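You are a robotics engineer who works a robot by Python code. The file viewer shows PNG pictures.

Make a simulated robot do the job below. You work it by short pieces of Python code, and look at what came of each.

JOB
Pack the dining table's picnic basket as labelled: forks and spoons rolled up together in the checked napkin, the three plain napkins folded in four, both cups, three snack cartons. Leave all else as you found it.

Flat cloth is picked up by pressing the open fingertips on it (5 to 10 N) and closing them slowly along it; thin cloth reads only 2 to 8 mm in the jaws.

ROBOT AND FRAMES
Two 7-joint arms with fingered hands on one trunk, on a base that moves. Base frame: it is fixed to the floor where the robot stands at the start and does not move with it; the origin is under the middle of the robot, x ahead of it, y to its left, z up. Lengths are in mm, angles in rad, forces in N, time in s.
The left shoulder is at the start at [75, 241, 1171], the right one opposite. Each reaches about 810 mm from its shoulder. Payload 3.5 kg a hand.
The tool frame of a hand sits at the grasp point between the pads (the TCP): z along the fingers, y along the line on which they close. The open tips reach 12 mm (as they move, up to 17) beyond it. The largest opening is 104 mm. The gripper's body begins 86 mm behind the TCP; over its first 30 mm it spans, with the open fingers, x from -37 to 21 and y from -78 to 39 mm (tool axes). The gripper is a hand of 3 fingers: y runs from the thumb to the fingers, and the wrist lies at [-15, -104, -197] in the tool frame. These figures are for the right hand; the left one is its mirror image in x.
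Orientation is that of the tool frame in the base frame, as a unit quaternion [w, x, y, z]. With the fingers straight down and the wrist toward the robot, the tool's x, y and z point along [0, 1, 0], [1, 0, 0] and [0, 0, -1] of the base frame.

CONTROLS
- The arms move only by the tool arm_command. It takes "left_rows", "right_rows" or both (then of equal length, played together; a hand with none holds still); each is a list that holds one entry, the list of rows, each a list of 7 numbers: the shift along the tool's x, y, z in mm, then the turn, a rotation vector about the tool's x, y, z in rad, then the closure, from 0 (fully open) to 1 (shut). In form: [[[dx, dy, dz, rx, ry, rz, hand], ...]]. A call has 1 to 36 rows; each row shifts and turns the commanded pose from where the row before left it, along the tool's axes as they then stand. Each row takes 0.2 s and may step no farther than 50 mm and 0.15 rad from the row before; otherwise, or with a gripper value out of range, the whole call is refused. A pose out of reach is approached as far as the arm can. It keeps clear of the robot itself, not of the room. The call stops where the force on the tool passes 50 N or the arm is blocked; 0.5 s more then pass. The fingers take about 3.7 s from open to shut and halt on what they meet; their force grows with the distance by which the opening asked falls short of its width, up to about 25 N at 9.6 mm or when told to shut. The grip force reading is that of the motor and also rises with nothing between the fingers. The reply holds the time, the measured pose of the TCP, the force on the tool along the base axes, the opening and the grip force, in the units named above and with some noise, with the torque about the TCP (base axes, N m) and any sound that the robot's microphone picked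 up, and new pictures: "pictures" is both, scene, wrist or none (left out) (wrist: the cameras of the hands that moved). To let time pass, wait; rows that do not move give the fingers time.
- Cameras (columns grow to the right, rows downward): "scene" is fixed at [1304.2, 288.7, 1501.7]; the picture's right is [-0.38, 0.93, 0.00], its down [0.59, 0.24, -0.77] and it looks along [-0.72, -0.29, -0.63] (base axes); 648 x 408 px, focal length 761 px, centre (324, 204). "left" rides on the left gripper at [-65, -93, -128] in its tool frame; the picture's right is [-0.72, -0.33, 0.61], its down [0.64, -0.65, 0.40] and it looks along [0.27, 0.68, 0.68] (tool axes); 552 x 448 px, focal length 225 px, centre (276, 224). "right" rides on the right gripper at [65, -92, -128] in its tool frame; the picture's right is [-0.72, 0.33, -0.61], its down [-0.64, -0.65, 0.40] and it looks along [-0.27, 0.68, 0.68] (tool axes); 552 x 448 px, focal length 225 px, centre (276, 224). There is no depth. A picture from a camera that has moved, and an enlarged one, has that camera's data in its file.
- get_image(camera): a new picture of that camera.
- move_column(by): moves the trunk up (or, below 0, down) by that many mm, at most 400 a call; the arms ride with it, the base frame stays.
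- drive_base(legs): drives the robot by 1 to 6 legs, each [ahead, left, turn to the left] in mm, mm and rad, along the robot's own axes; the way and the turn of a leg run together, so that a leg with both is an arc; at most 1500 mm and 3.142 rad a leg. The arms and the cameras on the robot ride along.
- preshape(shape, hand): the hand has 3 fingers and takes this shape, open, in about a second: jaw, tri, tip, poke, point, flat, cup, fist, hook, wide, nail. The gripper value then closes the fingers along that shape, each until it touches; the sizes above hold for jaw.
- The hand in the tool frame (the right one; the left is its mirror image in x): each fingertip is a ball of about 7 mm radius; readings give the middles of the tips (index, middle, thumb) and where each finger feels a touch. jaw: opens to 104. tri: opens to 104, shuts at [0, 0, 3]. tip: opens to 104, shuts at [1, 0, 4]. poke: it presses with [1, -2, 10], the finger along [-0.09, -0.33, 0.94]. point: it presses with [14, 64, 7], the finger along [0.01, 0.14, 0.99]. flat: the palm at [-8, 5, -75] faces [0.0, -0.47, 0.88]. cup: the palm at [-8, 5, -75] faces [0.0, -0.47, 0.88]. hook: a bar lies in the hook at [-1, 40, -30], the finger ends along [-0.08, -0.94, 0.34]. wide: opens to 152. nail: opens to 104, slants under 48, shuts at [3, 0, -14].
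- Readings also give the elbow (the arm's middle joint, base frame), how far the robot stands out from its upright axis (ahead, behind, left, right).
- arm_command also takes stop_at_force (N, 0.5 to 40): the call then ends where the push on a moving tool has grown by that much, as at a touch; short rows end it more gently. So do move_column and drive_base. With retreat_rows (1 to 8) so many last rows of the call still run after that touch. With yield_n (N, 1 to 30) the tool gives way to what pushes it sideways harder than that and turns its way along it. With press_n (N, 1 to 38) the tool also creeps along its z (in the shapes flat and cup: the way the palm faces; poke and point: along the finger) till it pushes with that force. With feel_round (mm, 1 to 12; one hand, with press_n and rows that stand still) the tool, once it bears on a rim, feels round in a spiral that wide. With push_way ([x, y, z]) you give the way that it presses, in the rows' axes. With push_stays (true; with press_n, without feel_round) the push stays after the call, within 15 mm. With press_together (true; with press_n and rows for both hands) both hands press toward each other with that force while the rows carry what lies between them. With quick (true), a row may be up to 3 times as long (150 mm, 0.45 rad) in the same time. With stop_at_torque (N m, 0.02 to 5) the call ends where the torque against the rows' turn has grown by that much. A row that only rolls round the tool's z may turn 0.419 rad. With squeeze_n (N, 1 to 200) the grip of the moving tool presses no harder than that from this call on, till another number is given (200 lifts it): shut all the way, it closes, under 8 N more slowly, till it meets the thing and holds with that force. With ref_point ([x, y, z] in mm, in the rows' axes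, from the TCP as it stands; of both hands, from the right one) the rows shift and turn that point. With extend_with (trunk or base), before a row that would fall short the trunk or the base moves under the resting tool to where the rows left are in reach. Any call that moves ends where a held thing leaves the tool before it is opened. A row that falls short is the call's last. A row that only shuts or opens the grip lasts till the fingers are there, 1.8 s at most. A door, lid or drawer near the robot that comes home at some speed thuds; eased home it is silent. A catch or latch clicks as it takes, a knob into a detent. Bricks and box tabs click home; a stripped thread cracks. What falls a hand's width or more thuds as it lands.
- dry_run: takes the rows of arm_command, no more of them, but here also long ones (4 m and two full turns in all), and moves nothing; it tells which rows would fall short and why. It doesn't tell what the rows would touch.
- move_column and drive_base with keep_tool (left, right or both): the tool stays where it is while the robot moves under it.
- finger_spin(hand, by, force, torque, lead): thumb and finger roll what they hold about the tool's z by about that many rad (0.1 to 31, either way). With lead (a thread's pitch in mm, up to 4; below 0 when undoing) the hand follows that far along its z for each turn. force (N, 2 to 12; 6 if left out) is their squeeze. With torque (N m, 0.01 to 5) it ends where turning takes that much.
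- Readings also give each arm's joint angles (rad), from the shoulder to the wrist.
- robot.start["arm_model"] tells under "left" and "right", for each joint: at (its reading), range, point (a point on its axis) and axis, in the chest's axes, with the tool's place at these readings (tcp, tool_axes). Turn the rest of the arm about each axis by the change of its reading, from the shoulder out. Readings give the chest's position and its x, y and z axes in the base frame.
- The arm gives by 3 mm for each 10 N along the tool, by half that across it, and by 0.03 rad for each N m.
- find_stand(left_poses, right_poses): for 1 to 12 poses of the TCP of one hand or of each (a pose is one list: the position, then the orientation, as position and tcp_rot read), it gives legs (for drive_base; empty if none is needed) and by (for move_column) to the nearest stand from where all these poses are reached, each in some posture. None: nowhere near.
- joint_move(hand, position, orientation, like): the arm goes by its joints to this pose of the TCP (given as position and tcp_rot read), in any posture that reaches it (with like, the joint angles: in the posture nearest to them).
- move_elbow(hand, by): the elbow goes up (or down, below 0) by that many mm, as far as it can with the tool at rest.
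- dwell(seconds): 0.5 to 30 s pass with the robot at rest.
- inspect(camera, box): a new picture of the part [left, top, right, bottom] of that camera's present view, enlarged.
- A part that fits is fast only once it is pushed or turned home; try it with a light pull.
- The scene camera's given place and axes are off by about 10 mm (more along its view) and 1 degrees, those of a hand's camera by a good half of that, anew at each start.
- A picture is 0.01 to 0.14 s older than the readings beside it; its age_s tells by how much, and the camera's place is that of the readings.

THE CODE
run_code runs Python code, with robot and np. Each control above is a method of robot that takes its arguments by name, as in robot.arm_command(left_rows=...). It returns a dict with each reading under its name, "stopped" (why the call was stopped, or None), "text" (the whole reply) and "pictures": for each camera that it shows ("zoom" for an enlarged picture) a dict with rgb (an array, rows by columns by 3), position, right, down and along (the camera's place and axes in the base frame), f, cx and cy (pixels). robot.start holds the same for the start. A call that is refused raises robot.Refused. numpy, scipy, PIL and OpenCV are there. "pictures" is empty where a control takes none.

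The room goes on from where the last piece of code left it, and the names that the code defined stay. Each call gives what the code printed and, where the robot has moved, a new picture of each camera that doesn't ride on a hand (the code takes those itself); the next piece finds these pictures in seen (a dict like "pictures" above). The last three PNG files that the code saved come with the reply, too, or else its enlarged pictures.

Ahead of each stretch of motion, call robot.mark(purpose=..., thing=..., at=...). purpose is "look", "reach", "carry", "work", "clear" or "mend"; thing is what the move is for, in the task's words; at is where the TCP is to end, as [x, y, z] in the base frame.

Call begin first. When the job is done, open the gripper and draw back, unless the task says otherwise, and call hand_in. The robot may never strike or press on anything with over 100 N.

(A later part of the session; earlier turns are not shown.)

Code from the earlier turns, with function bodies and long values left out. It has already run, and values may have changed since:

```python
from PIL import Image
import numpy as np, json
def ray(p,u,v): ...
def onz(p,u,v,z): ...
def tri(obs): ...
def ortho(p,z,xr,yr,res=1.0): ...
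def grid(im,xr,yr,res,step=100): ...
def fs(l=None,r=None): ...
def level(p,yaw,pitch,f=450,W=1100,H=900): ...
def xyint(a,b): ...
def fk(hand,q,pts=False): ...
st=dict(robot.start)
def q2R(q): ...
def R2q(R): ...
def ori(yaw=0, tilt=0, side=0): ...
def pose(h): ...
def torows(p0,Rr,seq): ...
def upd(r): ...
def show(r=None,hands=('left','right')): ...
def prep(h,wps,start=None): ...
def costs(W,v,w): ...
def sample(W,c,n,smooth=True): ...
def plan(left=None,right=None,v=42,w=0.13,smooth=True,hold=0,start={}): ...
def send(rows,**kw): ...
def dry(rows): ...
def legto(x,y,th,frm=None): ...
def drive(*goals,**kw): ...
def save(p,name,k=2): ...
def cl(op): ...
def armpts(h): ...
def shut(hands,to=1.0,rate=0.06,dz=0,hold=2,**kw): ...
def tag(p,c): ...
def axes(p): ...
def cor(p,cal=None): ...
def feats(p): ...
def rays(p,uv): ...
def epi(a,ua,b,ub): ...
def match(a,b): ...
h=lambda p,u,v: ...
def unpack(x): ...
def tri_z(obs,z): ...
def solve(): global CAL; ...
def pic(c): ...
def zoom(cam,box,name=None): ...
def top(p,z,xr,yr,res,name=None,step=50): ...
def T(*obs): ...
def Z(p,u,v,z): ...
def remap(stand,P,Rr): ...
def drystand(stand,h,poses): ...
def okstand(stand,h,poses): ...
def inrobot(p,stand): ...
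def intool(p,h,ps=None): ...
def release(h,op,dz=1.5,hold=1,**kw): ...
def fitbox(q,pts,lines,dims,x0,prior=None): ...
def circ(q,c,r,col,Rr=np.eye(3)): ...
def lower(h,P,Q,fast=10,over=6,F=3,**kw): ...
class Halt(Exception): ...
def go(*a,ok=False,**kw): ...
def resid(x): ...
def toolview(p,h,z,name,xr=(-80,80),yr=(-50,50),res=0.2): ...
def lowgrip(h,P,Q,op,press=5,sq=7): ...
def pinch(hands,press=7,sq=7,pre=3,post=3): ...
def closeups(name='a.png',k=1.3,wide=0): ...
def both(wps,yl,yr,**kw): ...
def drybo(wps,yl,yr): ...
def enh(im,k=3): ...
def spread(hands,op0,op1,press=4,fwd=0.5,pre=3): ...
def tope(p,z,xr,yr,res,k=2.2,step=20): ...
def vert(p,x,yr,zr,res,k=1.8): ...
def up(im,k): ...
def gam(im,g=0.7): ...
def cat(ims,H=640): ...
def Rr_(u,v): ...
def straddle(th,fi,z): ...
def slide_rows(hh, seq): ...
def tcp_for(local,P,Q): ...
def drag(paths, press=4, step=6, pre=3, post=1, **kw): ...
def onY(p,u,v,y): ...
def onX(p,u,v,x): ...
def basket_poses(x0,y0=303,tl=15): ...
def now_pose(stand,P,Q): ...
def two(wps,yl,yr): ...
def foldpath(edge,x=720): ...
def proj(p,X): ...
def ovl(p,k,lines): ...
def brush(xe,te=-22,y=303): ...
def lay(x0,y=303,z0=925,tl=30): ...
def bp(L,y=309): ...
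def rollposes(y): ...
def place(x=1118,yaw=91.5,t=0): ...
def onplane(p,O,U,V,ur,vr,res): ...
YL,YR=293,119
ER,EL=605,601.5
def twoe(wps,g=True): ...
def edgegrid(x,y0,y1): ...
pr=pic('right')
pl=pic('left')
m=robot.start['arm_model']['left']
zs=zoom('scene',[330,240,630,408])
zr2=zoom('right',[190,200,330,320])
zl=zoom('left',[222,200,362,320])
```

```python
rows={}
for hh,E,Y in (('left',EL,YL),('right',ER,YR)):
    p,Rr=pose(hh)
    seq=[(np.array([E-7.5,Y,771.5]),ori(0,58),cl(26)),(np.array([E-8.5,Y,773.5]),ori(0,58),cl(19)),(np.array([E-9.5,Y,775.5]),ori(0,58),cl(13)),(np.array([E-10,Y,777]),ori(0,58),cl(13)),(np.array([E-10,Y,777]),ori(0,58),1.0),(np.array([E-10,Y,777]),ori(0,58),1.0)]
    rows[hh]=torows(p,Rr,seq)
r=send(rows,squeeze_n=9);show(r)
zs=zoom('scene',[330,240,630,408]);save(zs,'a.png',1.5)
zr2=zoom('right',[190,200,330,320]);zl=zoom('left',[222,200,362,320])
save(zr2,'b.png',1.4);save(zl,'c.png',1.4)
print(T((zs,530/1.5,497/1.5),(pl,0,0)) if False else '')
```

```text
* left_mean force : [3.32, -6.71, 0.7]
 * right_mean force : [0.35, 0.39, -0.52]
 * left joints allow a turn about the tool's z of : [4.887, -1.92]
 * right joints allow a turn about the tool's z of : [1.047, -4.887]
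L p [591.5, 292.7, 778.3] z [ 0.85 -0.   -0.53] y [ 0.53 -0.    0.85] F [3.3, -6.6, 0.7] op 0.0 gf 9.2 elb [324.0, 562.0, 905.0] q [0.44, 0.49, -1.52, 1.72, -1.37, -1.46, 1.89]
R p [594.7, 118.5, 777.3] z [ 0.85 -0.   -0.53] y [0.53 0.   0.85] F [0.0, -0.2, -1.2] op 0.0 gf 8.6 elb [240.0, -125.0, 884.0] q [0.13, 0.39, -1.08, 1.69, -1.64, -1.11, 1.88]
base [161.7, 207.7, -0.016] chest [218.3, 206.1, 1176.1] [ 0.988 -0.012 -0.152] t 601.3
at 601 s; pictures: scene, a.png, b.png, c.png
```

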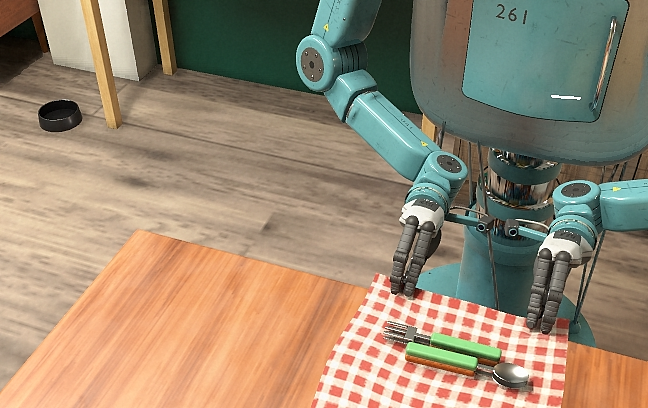

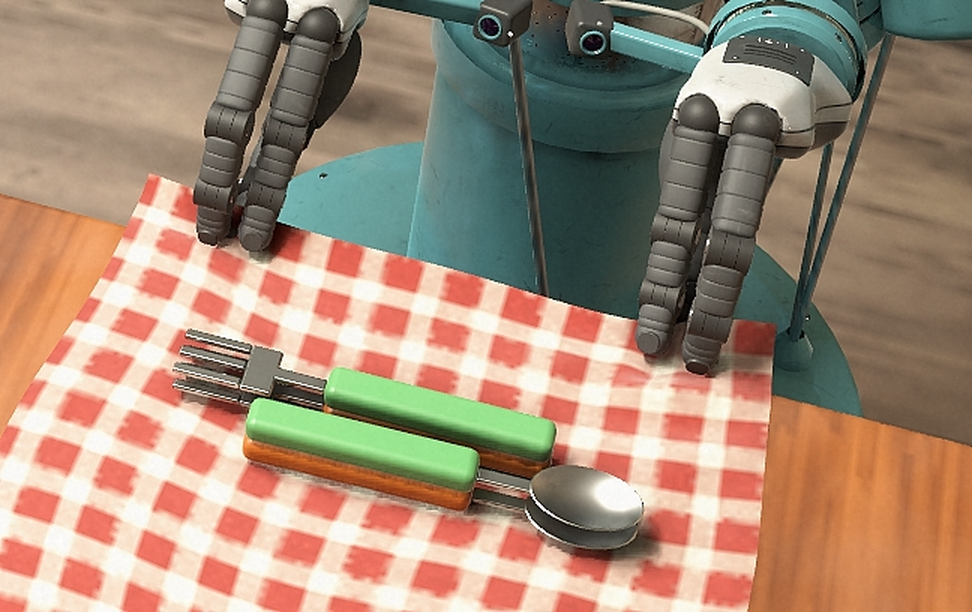

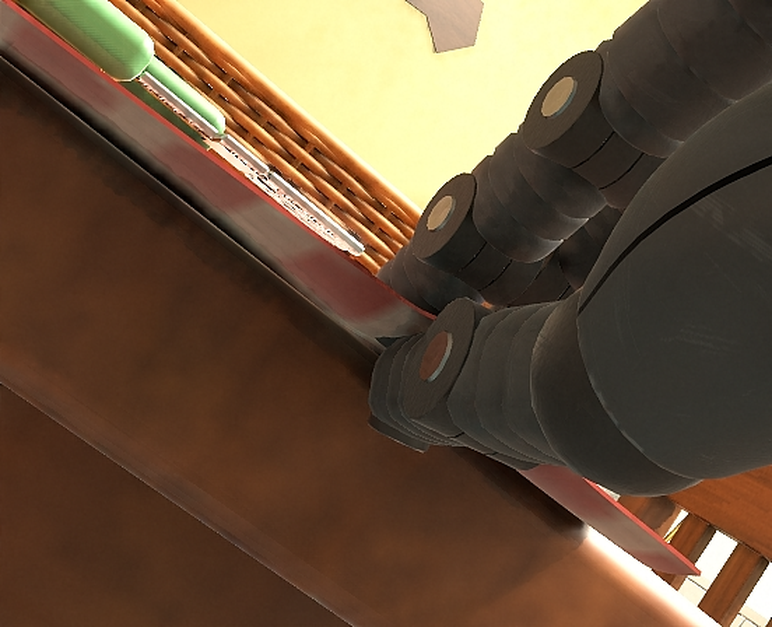

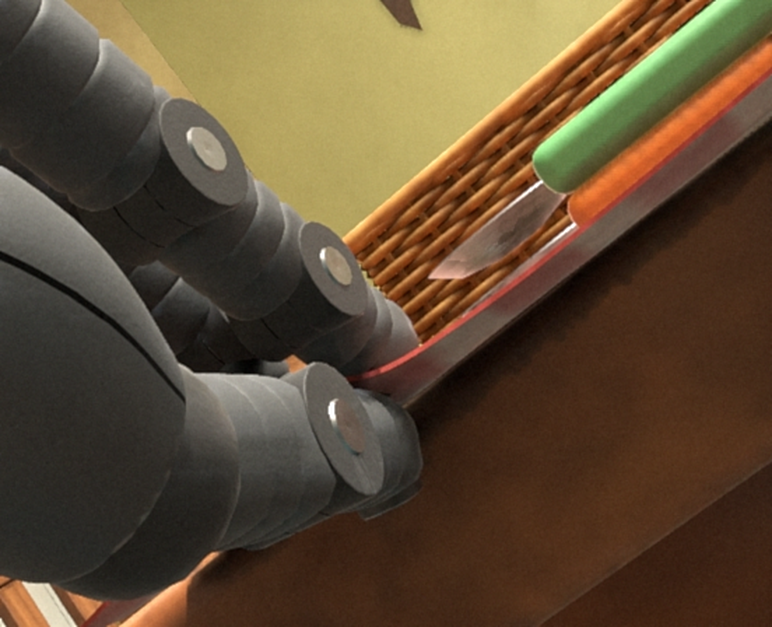

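```python
robot.mark(purpose='work',thing='checked napkin, near flap over the forks and spoons',at=[715,YR,812])
wps=[(602,797,52),(618,822,38),(644,838,16),(669,842,-2),(694,835,-22),(708,822,-33),(713,813,-38)]
r=go(left=[([x-2.5,YL,z],ori(0,t)) for x,z,t in wps],right=[([x+2.5,YR,z],ori(0,t)) for x,z,t in wps],v=14)
zs=zoom('scene',[330,240,630,408]);save(zs,'a.png',1.5)
pl=pic('left');pr=pic('right');save(pl,'b.png',1.6);save(pr,'c.png',1.6)
```

```text
* left joints allow a turn about the tool's z of : [0.873, -0.698]
 * right joints allow a turn about the tool's z of : [0.524, -0.698]
L p [710.5, 293.0, 812.1] z [-0.62  0.   -0.79] y [ 0.79  0.   -0.62] F [-1.5, 0.4, 1.9] op 0.0 gf 9.1 elb [509.0, 449.0, 1030.0] q [1.18, 0.09, -0.89, 0.91, 0.78, -1.67, 0.6]
R p [715.4, 120.0, 812.4] z [-0.62 -0.   -0.79] y [ 0.79  0.   -0.62] F [-0.3, 0.4, 2.4] op 0.0 gf 8.8 elb [504.0, -20.0, 1033.0] q [1.18, 0.01, -0.79, 0.81, 0.66, -1.67, 0.52]
base [161.6, 207.7, -0.016] chest [218.8, 206.1, 1175.5] [ 0.988 -0.012 -0.153] t 605.0
at 605 s; pictures: scene, a.png, b.png, c.png
```

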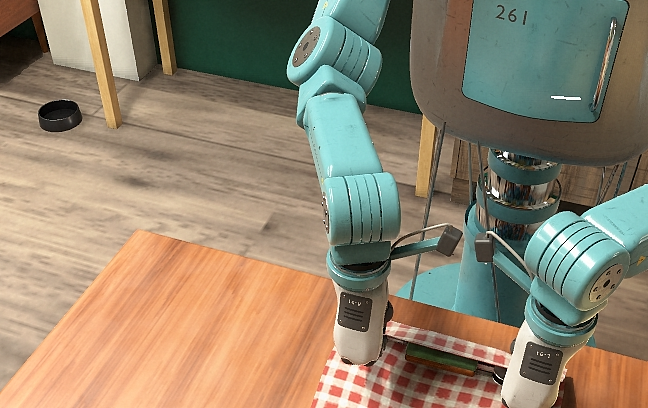

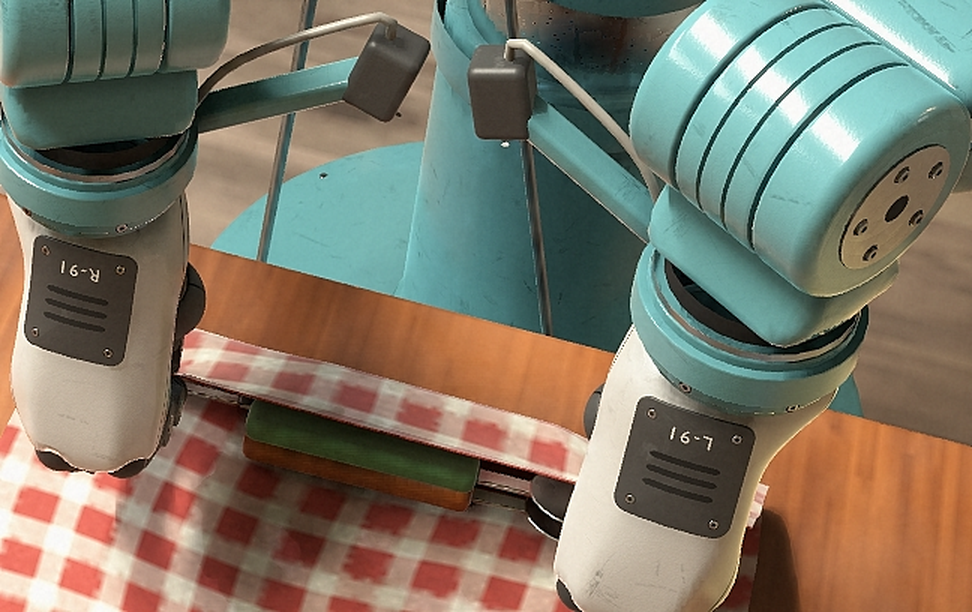

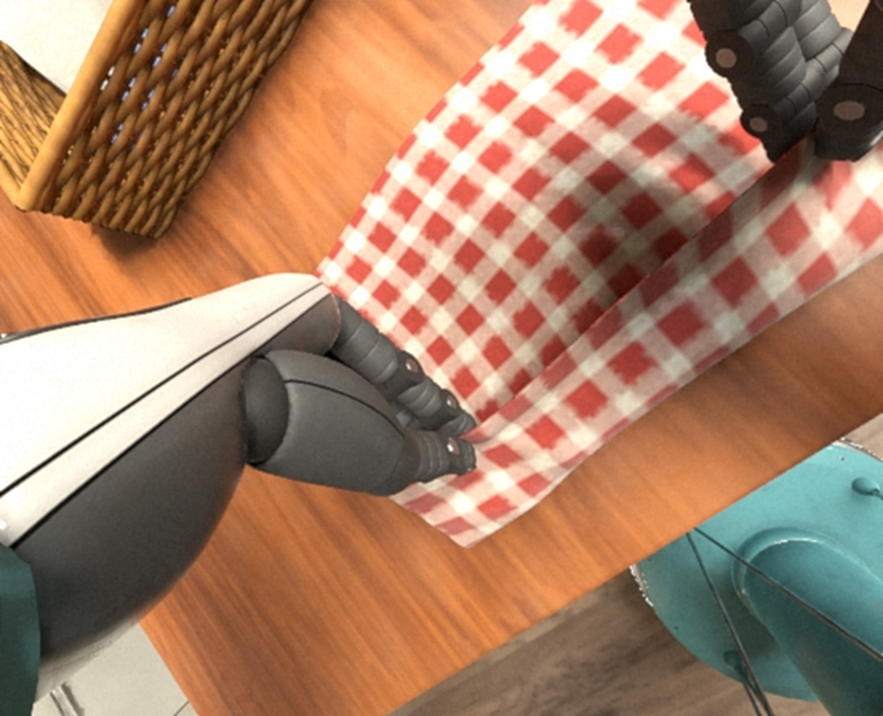

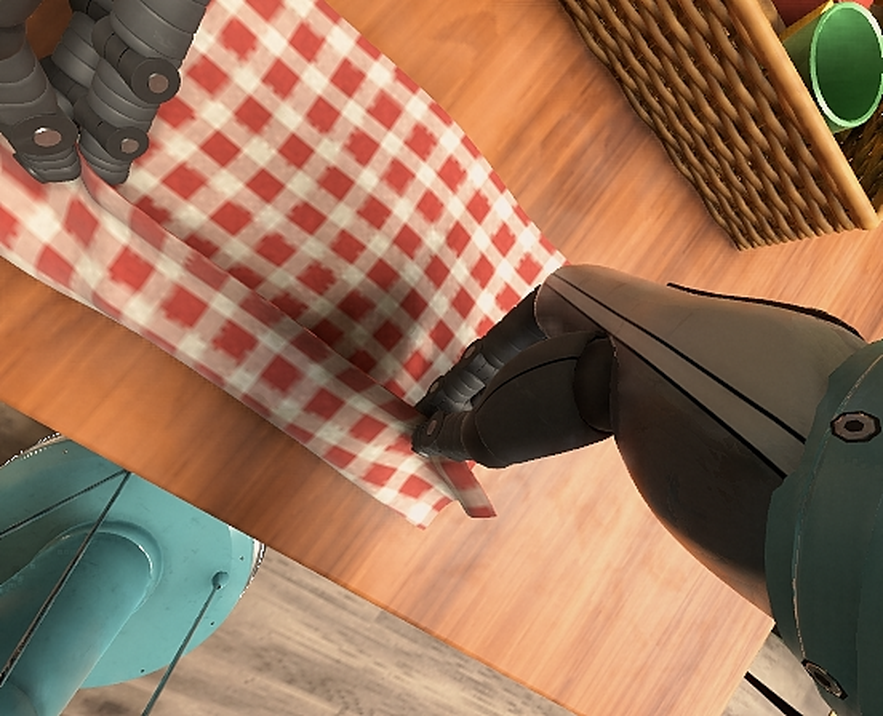

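```python
Image.fromarray(np.hstack([tope(pr,786,(600,880),(50,370),0.55),tope(pl,786,(600,880),(50,370),0.55)])).save('a.png')
z1=zoom('right',[220,240,340,350]);z2=zoom('left',[220,250,340,360]);save(z1,'b.png',1.4);save(z2,'c.png',1.4)
print(cor(pr)['position'],cor(pl)['position'])
```

```text
[721.14868745 183.4443849  976.57423595] [718.43568002 225.30842906 967.78562214]
at 605 s; pictures: a.png, b.png, c.png
```

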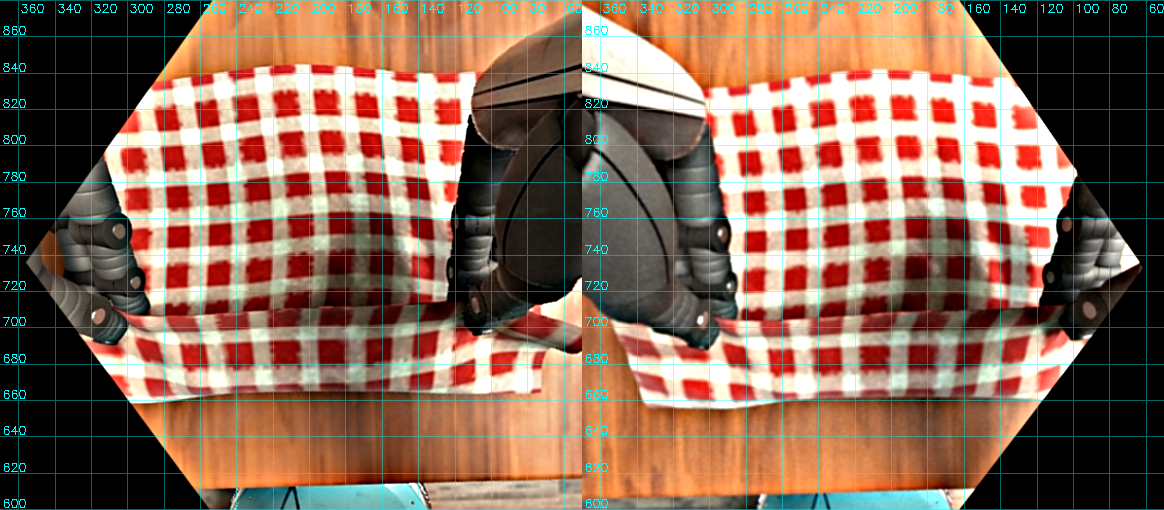

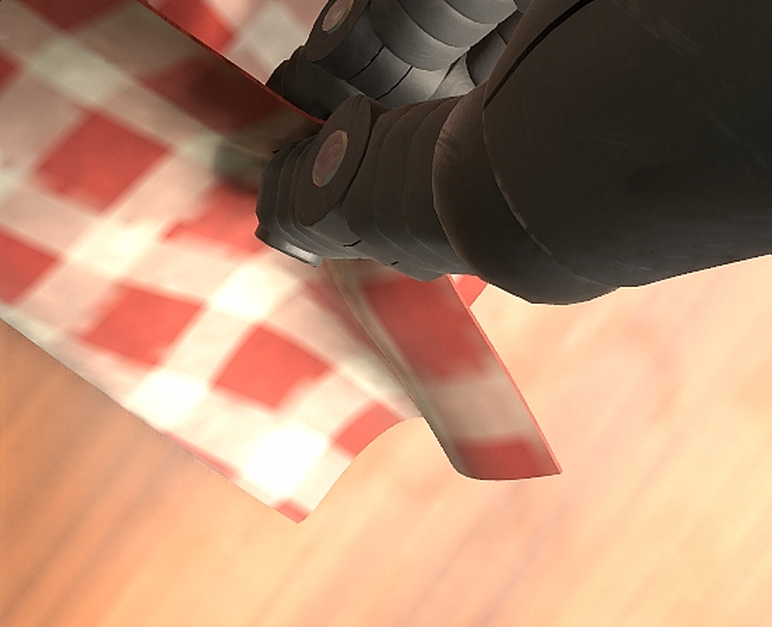

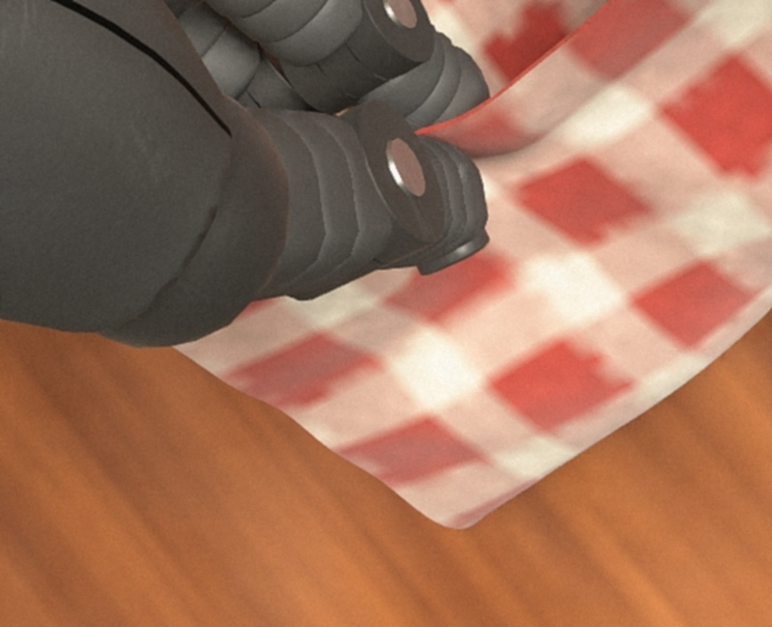

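```python
r=go(left=[([718,YL+1,810],ori(0,-39))],right=[([722,YR-1,808],ori(0,-39))],v=5,stop_at_force=4,ok=True)
robot.mark(purpose='clear',thing='checked napkin, near flap',at=[745,YR,825])
rows={}
for hh in ('left','right'):
    p,Rr=pose(hh);rows[hh]=torows(p,Rr,[(p+[1,0,3],Rr,cl(20)),(p+[2,0,4],Rr,cl(20))])
r=send(rows);show(r)
r=go(left=[([735,YL,820],ori(0,-36),cl(22)),([760,YL,835],ori(0,-22),cl(26))],right=[([739,YR,818],ori(0,-36),cl(22)),([764,YR,835],ori(0,-22),cl(26))],v=14)
zs=zoom('scene',[330,240,630,408]);save(zs,'a.png',1.5)
pl=pic('left');pr=pic('right');save(pr,'b.png',1.6)
Image.fromarray(np.hstack([tope(pr,771,(600,900),(50,370),0.55),tope(pl,771,(600,900),(50,370),0.55)])).save('c.png')
```

```text
* left joints allow a turn about the tool's z of : [0.698, -0.524]
 * right joints allow a turn about the tool's z of : [0.349, -0.524]
L p [717.9, 293.2, 809.6] z [-0.62 -0.   -0.78] y [ 0.78  0.   -0.62] F [-2.3, -1.9, 1.1] op 0.0 gf 8.8 elb [512.0, 440.0, 1037.0] q [1.2, 0.06, -0.88, 0.82, 0.78, -1.64, 0.56]
R p [722.0, 118.5, 808.1] z [-0.63  0.01 -0.78] y [ 0.78  0.01 -0.63] F [-0.2, 2.9, 2.3] op 0.0 gf 9.2 elb [509.0, -10.0, 1044.0] q [1.22, -0.03, -0.78, 0.69, 0.68, -1.62, 0.47]
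base [161.7, 207.7, -0.016] chest [218.9, 206.1, 1175.5] [ 0.988 -0.012 -0.153] t 605.8
 * left joints allow a turn about the tool's z of : [0.698, -0.524]
 * right joints allow a turn about the tool's z of : [0.349, -0.524]
L p [720.2, 294.8, 812.9] z [-0.63 -0.   -0.78] y [ 0.78 -0.   -0.63] F [-1.4, 1.5, 1.1] op 19.7 gf 0.2 elb [514.0, 438.0, 1041.0] q [1.22, 0.06, -0.88, 0.79, 0.78, -1.64, 0.55]
R p [725.0, 116.6, 811.7] z [-0.63  0.   -0.78] y [ 0.78  0.   -0.63] F [-0.3, -1.0, 1.9] op 18.4 gf 0.2 elb [511.0, -9.0, 1048.0] q [1.23, -0.03, -0.78, 0.67, 0.67, -1.62, 0.46]
base [161.7, 207.7, -0.016] chest [218.9, 206.1, 1175.5] [ 0.988 -0.012 -0.153] t 606.7
 * left joints allow a turn about the tool's z of : [1.047, -0.873]
 * right joints allow a turn about the tool's z of : [0.698, -0.873]
L p [759.9, 293.2, 835.8] z [-0.37  0.   -0.93] y [ 0.93  0.   -0.37] F [-0.7, 0.9, 0.0] op 26.2 gf 0.0 elb [508.0, 467.0, 1030.0] q [1.17, 0.15, -0.9, 1.09, 0.65, -1.54, 0.68]
R p [763.5, 120.5, 835.5] z [-0.38 -0.   -0.93] y [ 0.93  0.   -0.38] F [-0.6, -1.0, 0.4] op 23.8 gf 0.2 elb [504.0, -41.0, 1032.0] q [1.18, 0.08, -0.85, 1.0, 0.6, -1.53, 0.61]
base [161.7, 207.7, -0.016] chest [219.0, 206.3, 1175.4] [ 0.988 -0.012 -0.153] t 608.3
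at 608 s; pictures: scene, a.png, b.png, c.png
```

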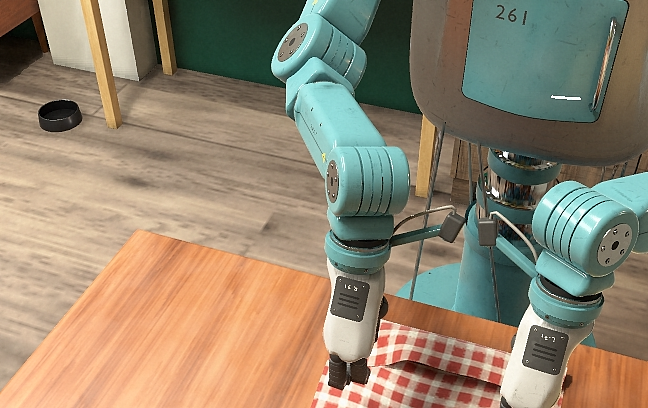

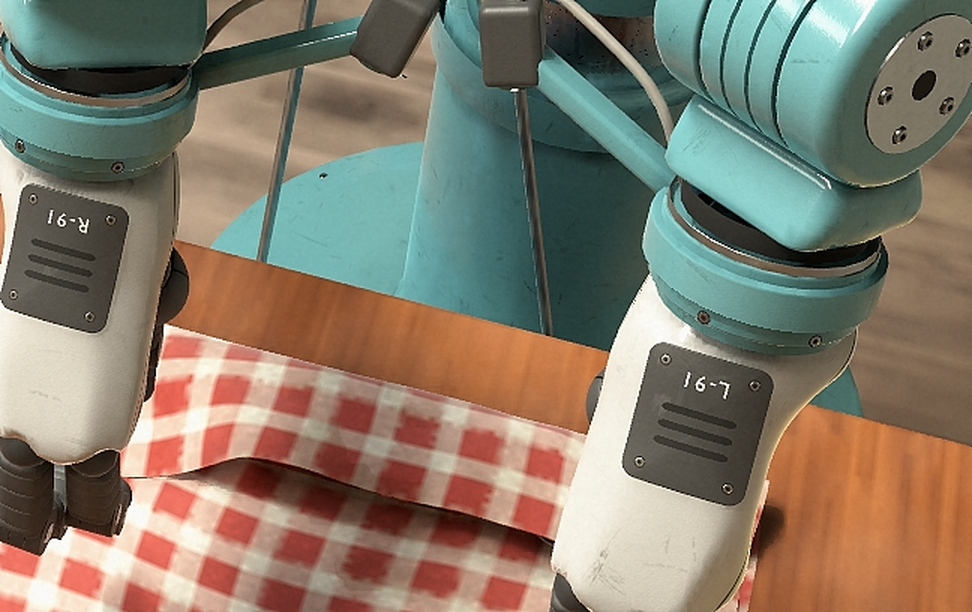

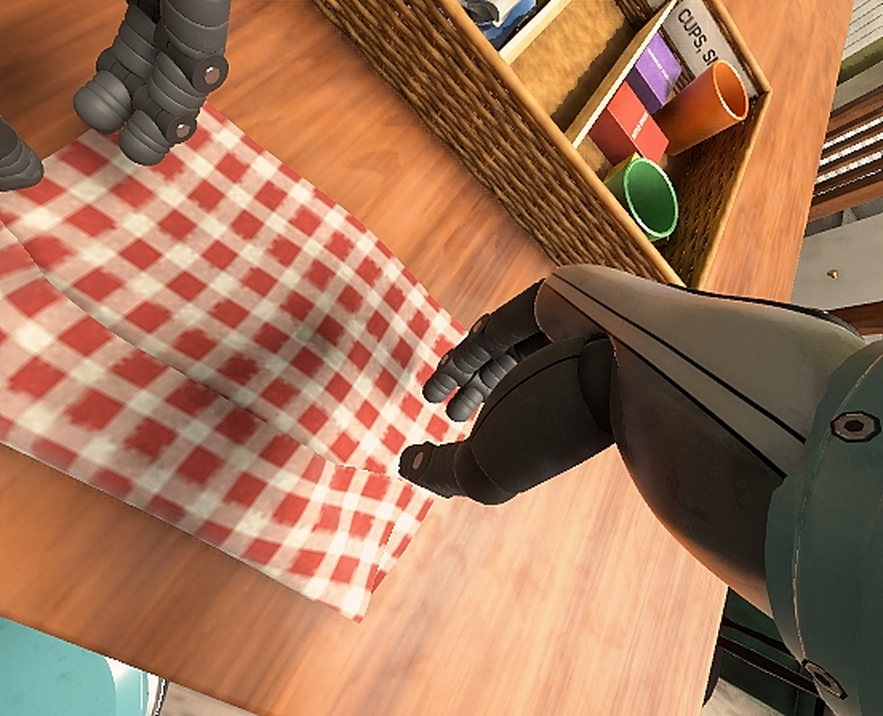

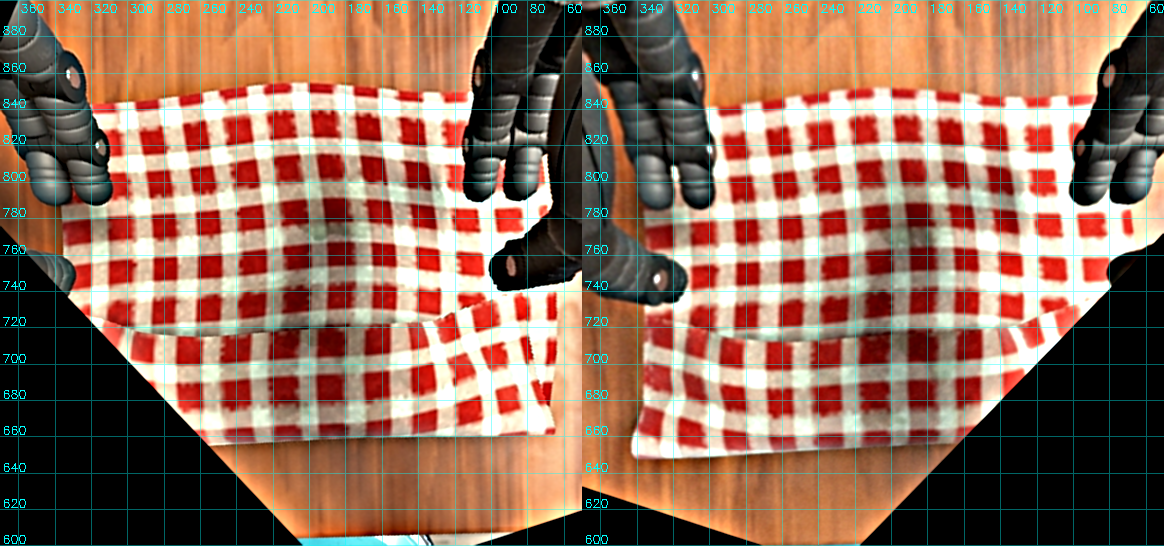

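```python
XR,XL=835,829
robot.mark(purpose='reach',thing='checked napkin, far edge',at=[XR,YR,783])
r=go(left=[([XL-14,YL,826],ori(0,-6),cl(30)),([XL,YL,802],ori(0,0),cl(30)),([XL,YL,787],ori(0,0),cl(30))],right=[([XR-14,YR,826],ori(0,-6),cl(30)),([XR,YR,802],ori(0,0),cl(30)),([XR,YR,787],ori(0,0),cl(30))],v=18)
r=pinch(('left','right'),7,7)
pl=pic('left');pr=pic('right');save(pr,'a.png',1.6);save(pl,'b.png',1.6)
z1=zoom('right',[0,0,150,130]);z2=zoom('left',[402,0,552,130])
Image.fromarray(np.hstack([z1['rgb'],z2['rgb']])).save('c.png')
```

```text
* left joints allow a turn about the tool's z of : [0.873, -0.698]
 * right joints allow a turn about the tool's z of : [0.698, -0.873]
L p [829.0, 292.3, 786.8] z [-0. -0. -1.] y [ 1.  0. -0.] F [0.6, -0.1, -0.2] op 29.6 gf 0.1 elb [493.0, 463.0, 1004.0] q [1.08, 0.14, -0.96, 1.0, 0.35, -1.08, 0.77]
R p [834.9, 118.0, 786.5] z [-0. -0. -1.] y [ 1.   -0.01  0.  ] F [0.6, -0.1, -0.3] op 27.9 gf 0.1 elb [490.0, -37.0, 1007.0] q [1.09, 0.07, -0.92, 0.9, 0.32, -1.05, 0.72]
base [161.7, 207.7, -0.016] chest [218.9, 206.1, 1175.4] [ 0.988 -0.012 -0.153] t 610.2
 * left_mean force : [-0.22, -0.39, 5.36]
 * left_touch : [None, None, [-3.7, -14.1, 11.9]]
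 * right_mean force : [-1.12, -0.1, 5.78]
 * left joints allow a turn about the tool's z of : [0.873, -0.698]
 * right joints allow a turn about the tool's z of : [0.524, -0.698]
L p [828.9, 291.3, 781.6] z [-0. -0. -1.] y [ 1. -0. -0.] F [-0.4, -0.6, 6.6] op 0.0 gf 7.1 elb [493.0, 460.0, 1003.0] q [1.08, 0.13, -0.96, 0.97, 0.35, -1.06, 0.77]
R p [834.7, 119.2, 782.0] z [ 0. -0. -1.] y [ 1.   -0.01  0.  ] F [-1.6, 0.3, 6.3] op 0.0 gf 6.9 elb [489.0, -34.0, 1007.0] q [1.09, 0.06, -0.91, 0.88, 0.31, -1.03, 0.72]
base [161.7, 207.7, -0.016] chest [217.4, 206.1, 1175.5] [ 0.988 -0.012 -0.152] t 613.1
left tips [[-7.9, 1.8, 3.9], [10.3, -0.9, 4.2], [-0.6, -9.5, 2.9]]
right tips [[6.7, -2.3, 2.3], [-11.3, 1.9, 2.9], [-1.6, -10.5, 2.9]]
at 613 s; pictures: scene, a.png, b.png, c.png
```

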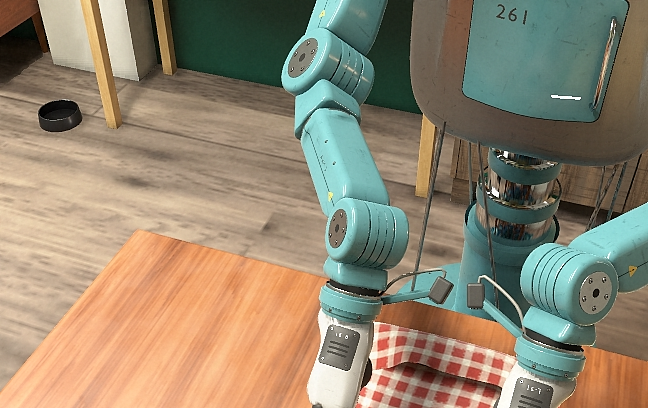

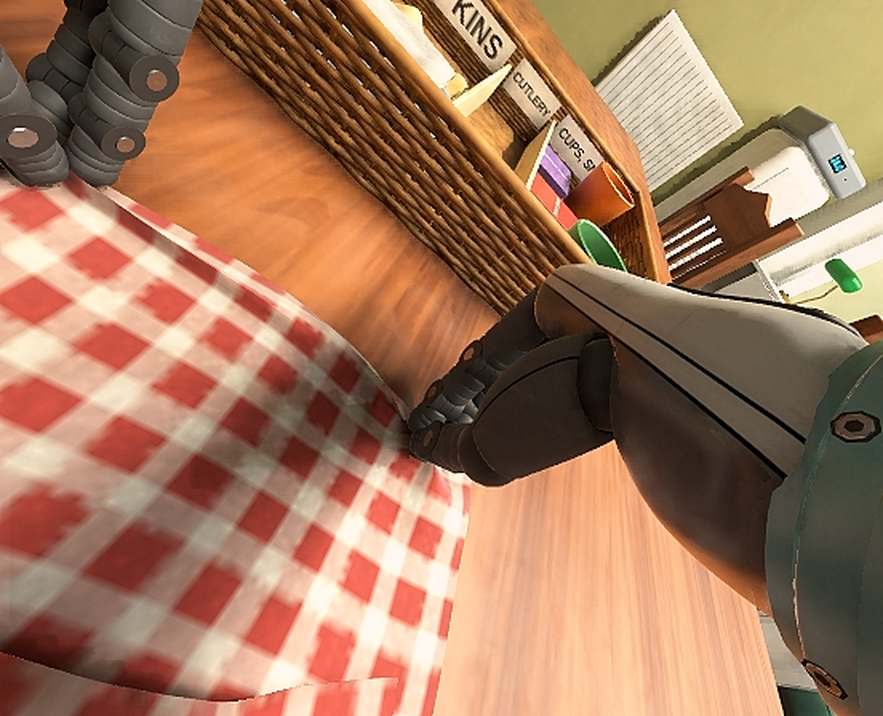

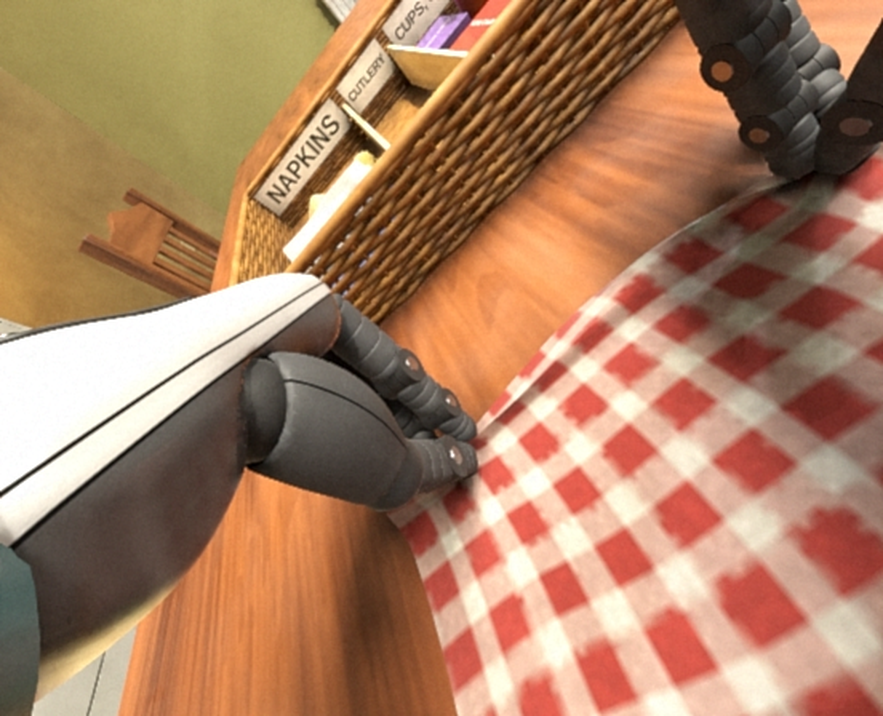

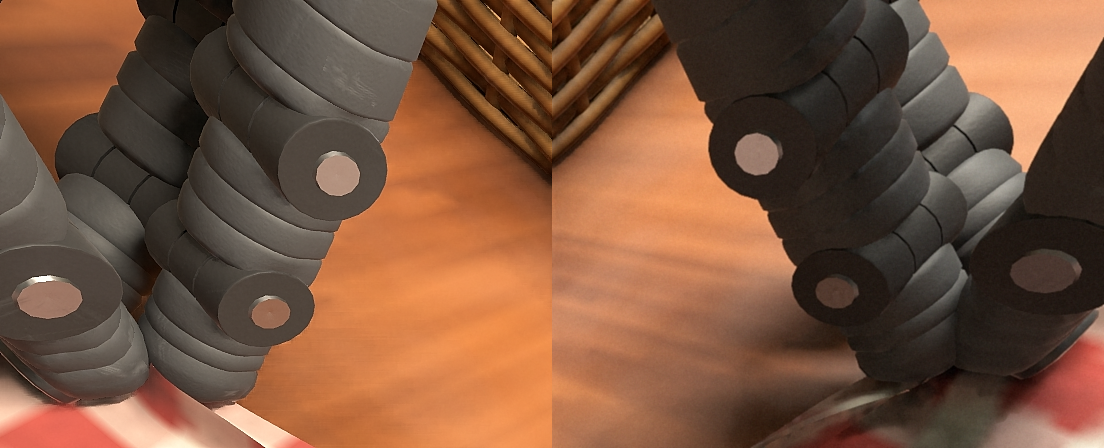

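```python
robot.mark(purpose='work',thing='checked napkin, far flap round the bundle',at=[620,YR,790])
r=go(left=[([XL-1,YL,795],ori(0,2)),([XL-10,YL,822],ori(0,8))],right=[([XR-1,YR,795],ori(0,2)),([XR-10,YR,822],ori(0,8))],v=9)
pl=pic('left');pr=pic('right');save(pr,'a.png',1.6);save(pl,'b.png',1.6)
z1=zoom('right',[0,40,150,170]);z2=zoom('left',[402,40,552,170])
Image.fromarray(np.hstack([z1['rgb'],z2['rgb']])).save('c.png')
```

```text
* left joints allow a turn about the tool's z of : [1.396, -1.047]
 * right joints allow a turn about the tool's z of : [1.047, -1.222]
L p [818.9, 293.8, 817.4] z [ 0.14  0.   -0.99] y [0.99 0.   0.14] F [1.6, -1.1, -1.4] op 0.0 gf 6.8 elb [478.0, 492.0, 989.0] q [1.01, 0.24, -0.96, 1.28, 0.21, -1.14, 0.89]
R p [825.5, 117.6, 817.6] z [ 0.14  0.   -0.99] y [0.99 0.   0.14] F [0.0, 0.9, -0.7] op 0.0 gf 6.9 elb [474.0, -69.0, 988.0] q [1.01, 0.18, -0.92, 1.21, 0.19, -1.11, 0.82]
base [161.7, 207.7, -0.016] chest [218.9, 206.1, 1175.4] [ 0.988 -0.012 -0.153] t 615.0
at 615 s; pictures: scene, a.png, b.png, c.png
```

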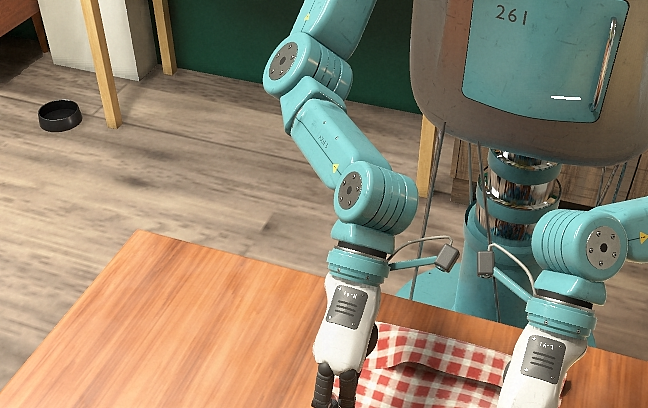

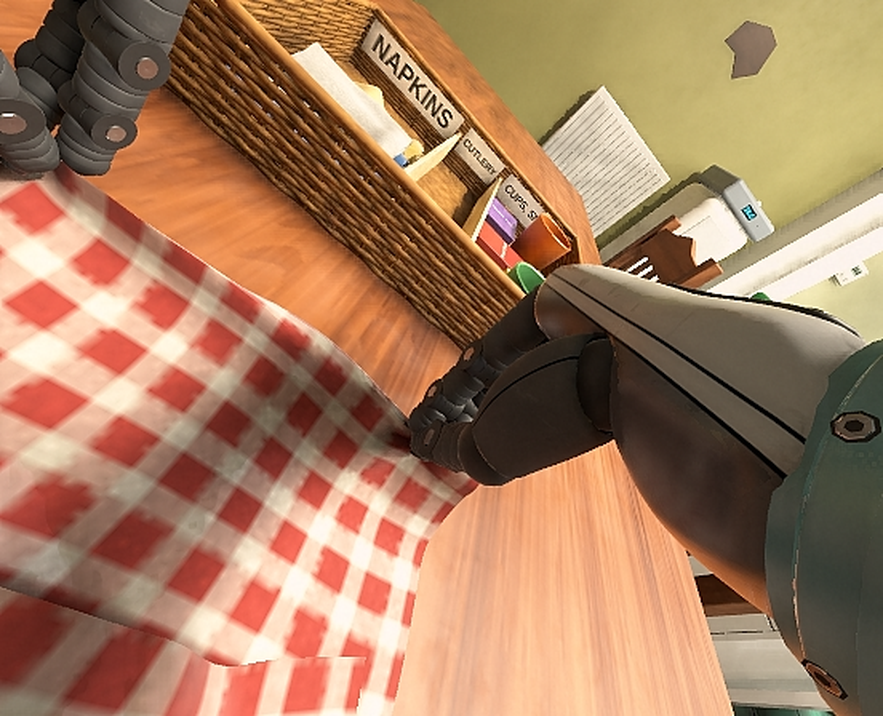

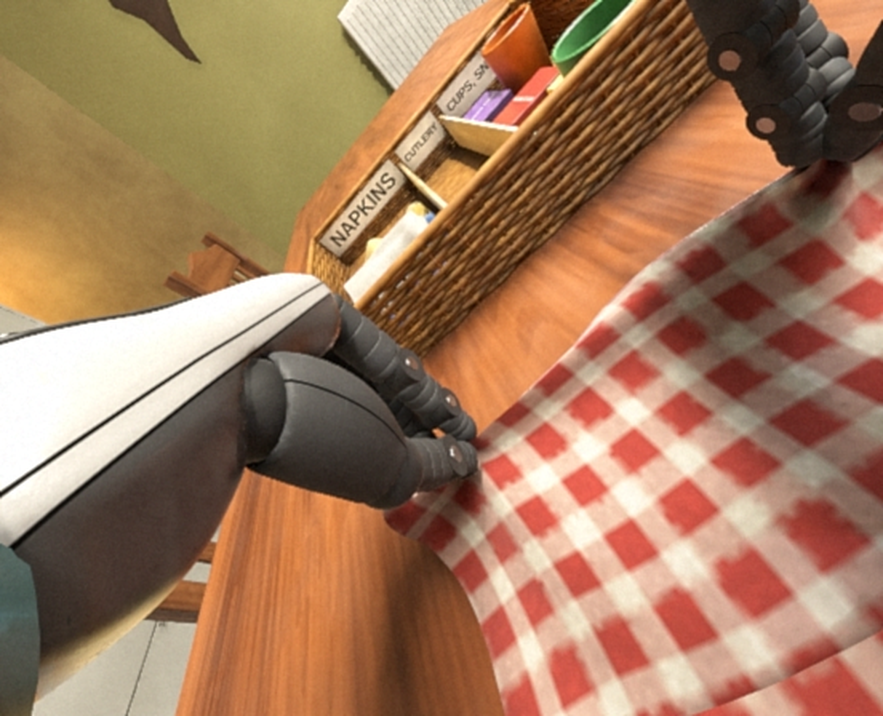

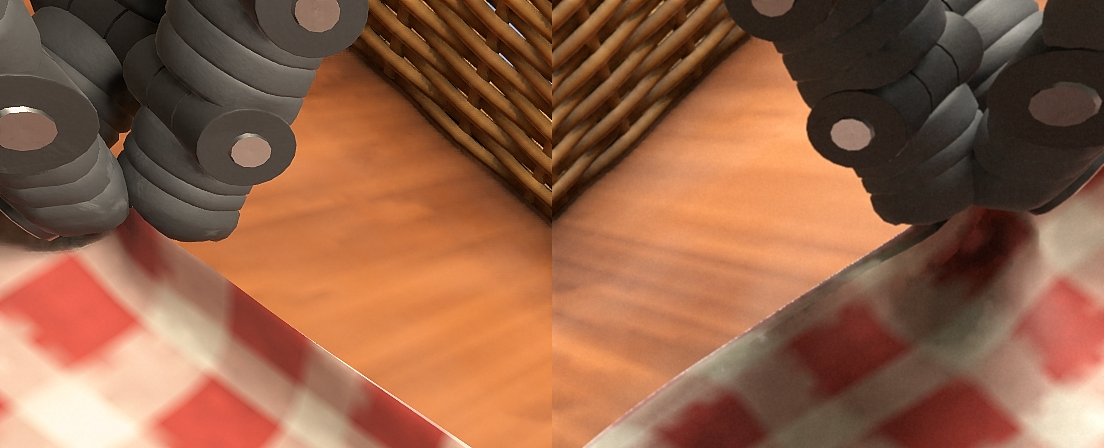

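```python
wps=[(803,849,14),(761,881,18),(709,893,22),(662,880,31),(632,852,39),(618,826,44)]
r=go(left=[([x-(4 if x>700 else 0),YL,z-(2 if x>700 else 1)],ori(0,t)) for x,z,t in wps],right=[([x+1,YR,z],ori(0,t)) for x,z,t in wps],v=16)
zs=zoom('scene',[330,240,630,408]);save(zs,'a.png',1.5)
pl=pic('left');pr=pic('right');save(pr,'b.png',1.6);save(pl,'c.png',1.6)
```

```text
* left joints allow a turn about the tool's z of : [5.585, -1.396]
 * right joints allow a turn about the tool's z of : [1.396, -5.585]
L p [617.4, 293.4, 824.5] z [ 0.69  0.   -0.72] y [ 0.72 -0.    0.69] F [3.6, -5.0, -1.3] op 0.0 gf 6.8 elb [334.0, 578.0, 916.0] q [0.47, 0.55, -1.32, 2.05, -0.97, -1.36, 1.52]
R p [618.9, 119.5, 825.1] z [ 0.7  -0.   -0.72] y [0.72 0.   0.7 ] F [-0.1, 0.1, -2.0] op 0.0 gf 7.5 elb [317.0, -160.0, 909.0] q [0.42, 0.52, -1.26, 2.03, -0.99, -1.29, 1.48]
base [161.7, 207.7, -0.016] chest [218.8, 206.1, 1175.5] [ 0.988 -0.012 -0.153] t 619.2
at 619 s; pictures: scene, a.png, b.png, c.png
```

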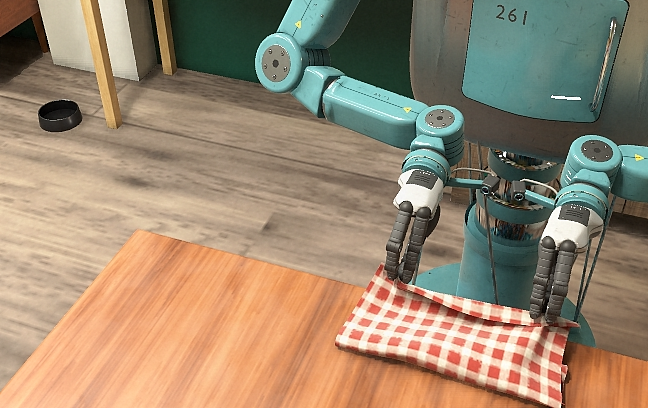

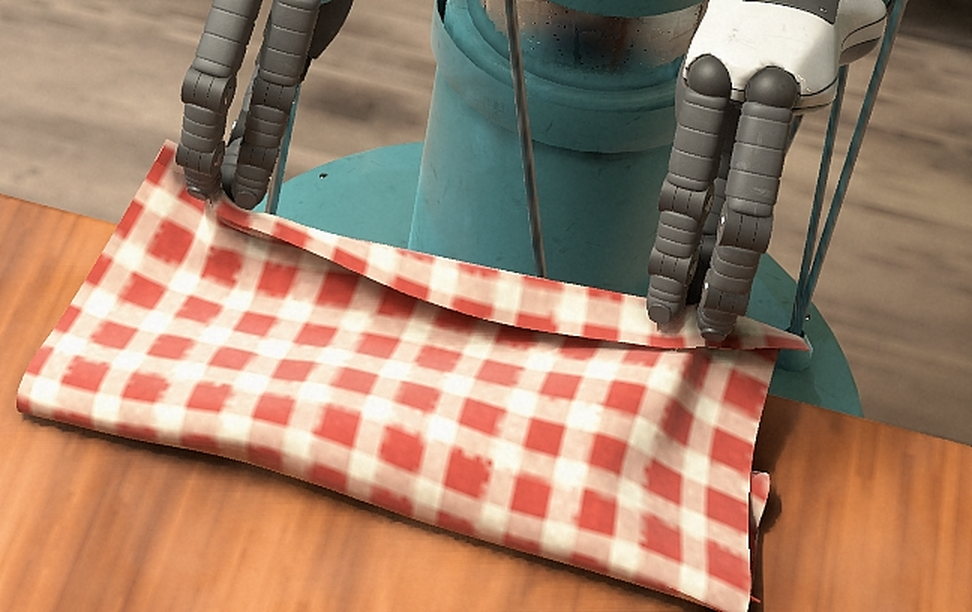

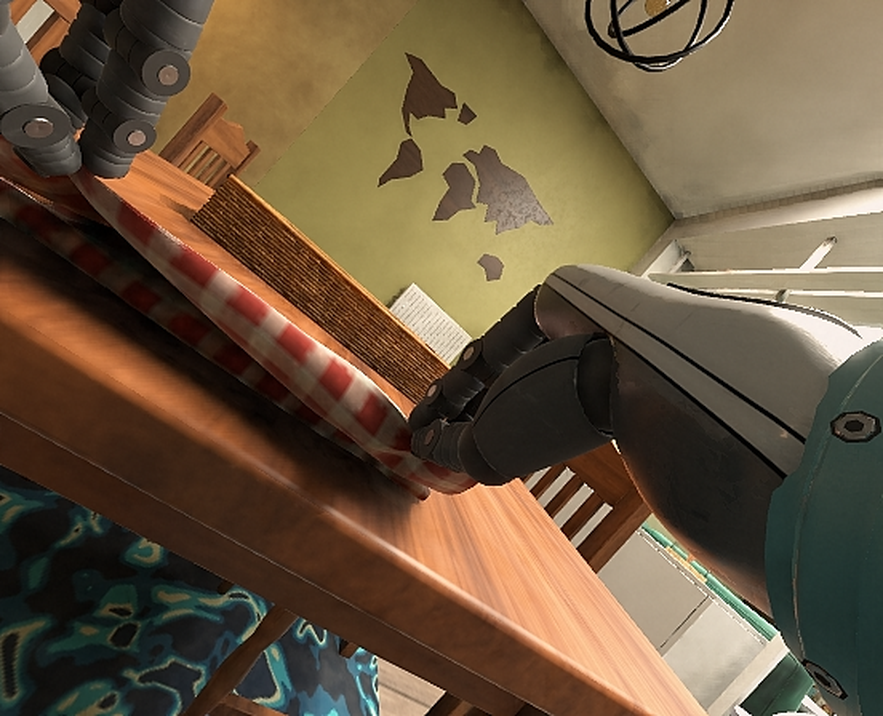

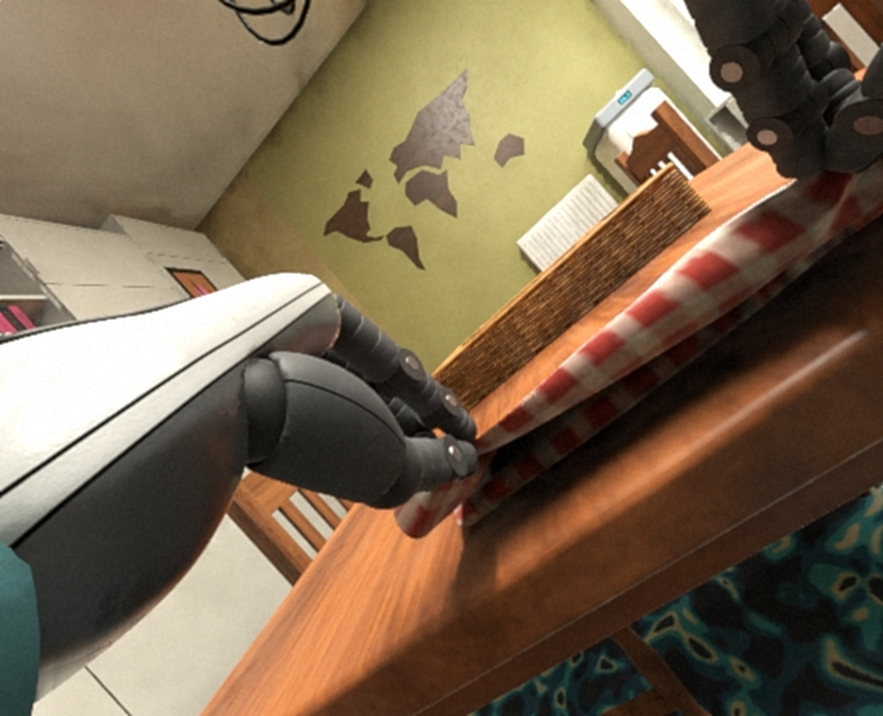

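```python
zs=zoom('scene',[320,250,590,408])
Image.fromarray(tope(zs,776,(560,780),(50,370),0.3,k=1.2)).save('a.png')
z1=zoom('scene',[525,335,595,408]);save(z1,'b.png',1.5)
z2=zoom('scene',[320,290,400,370]);save(z2,'c.png',1.5)
```

```text
at 619 s; pictures: a.png, b.png, c.png
```

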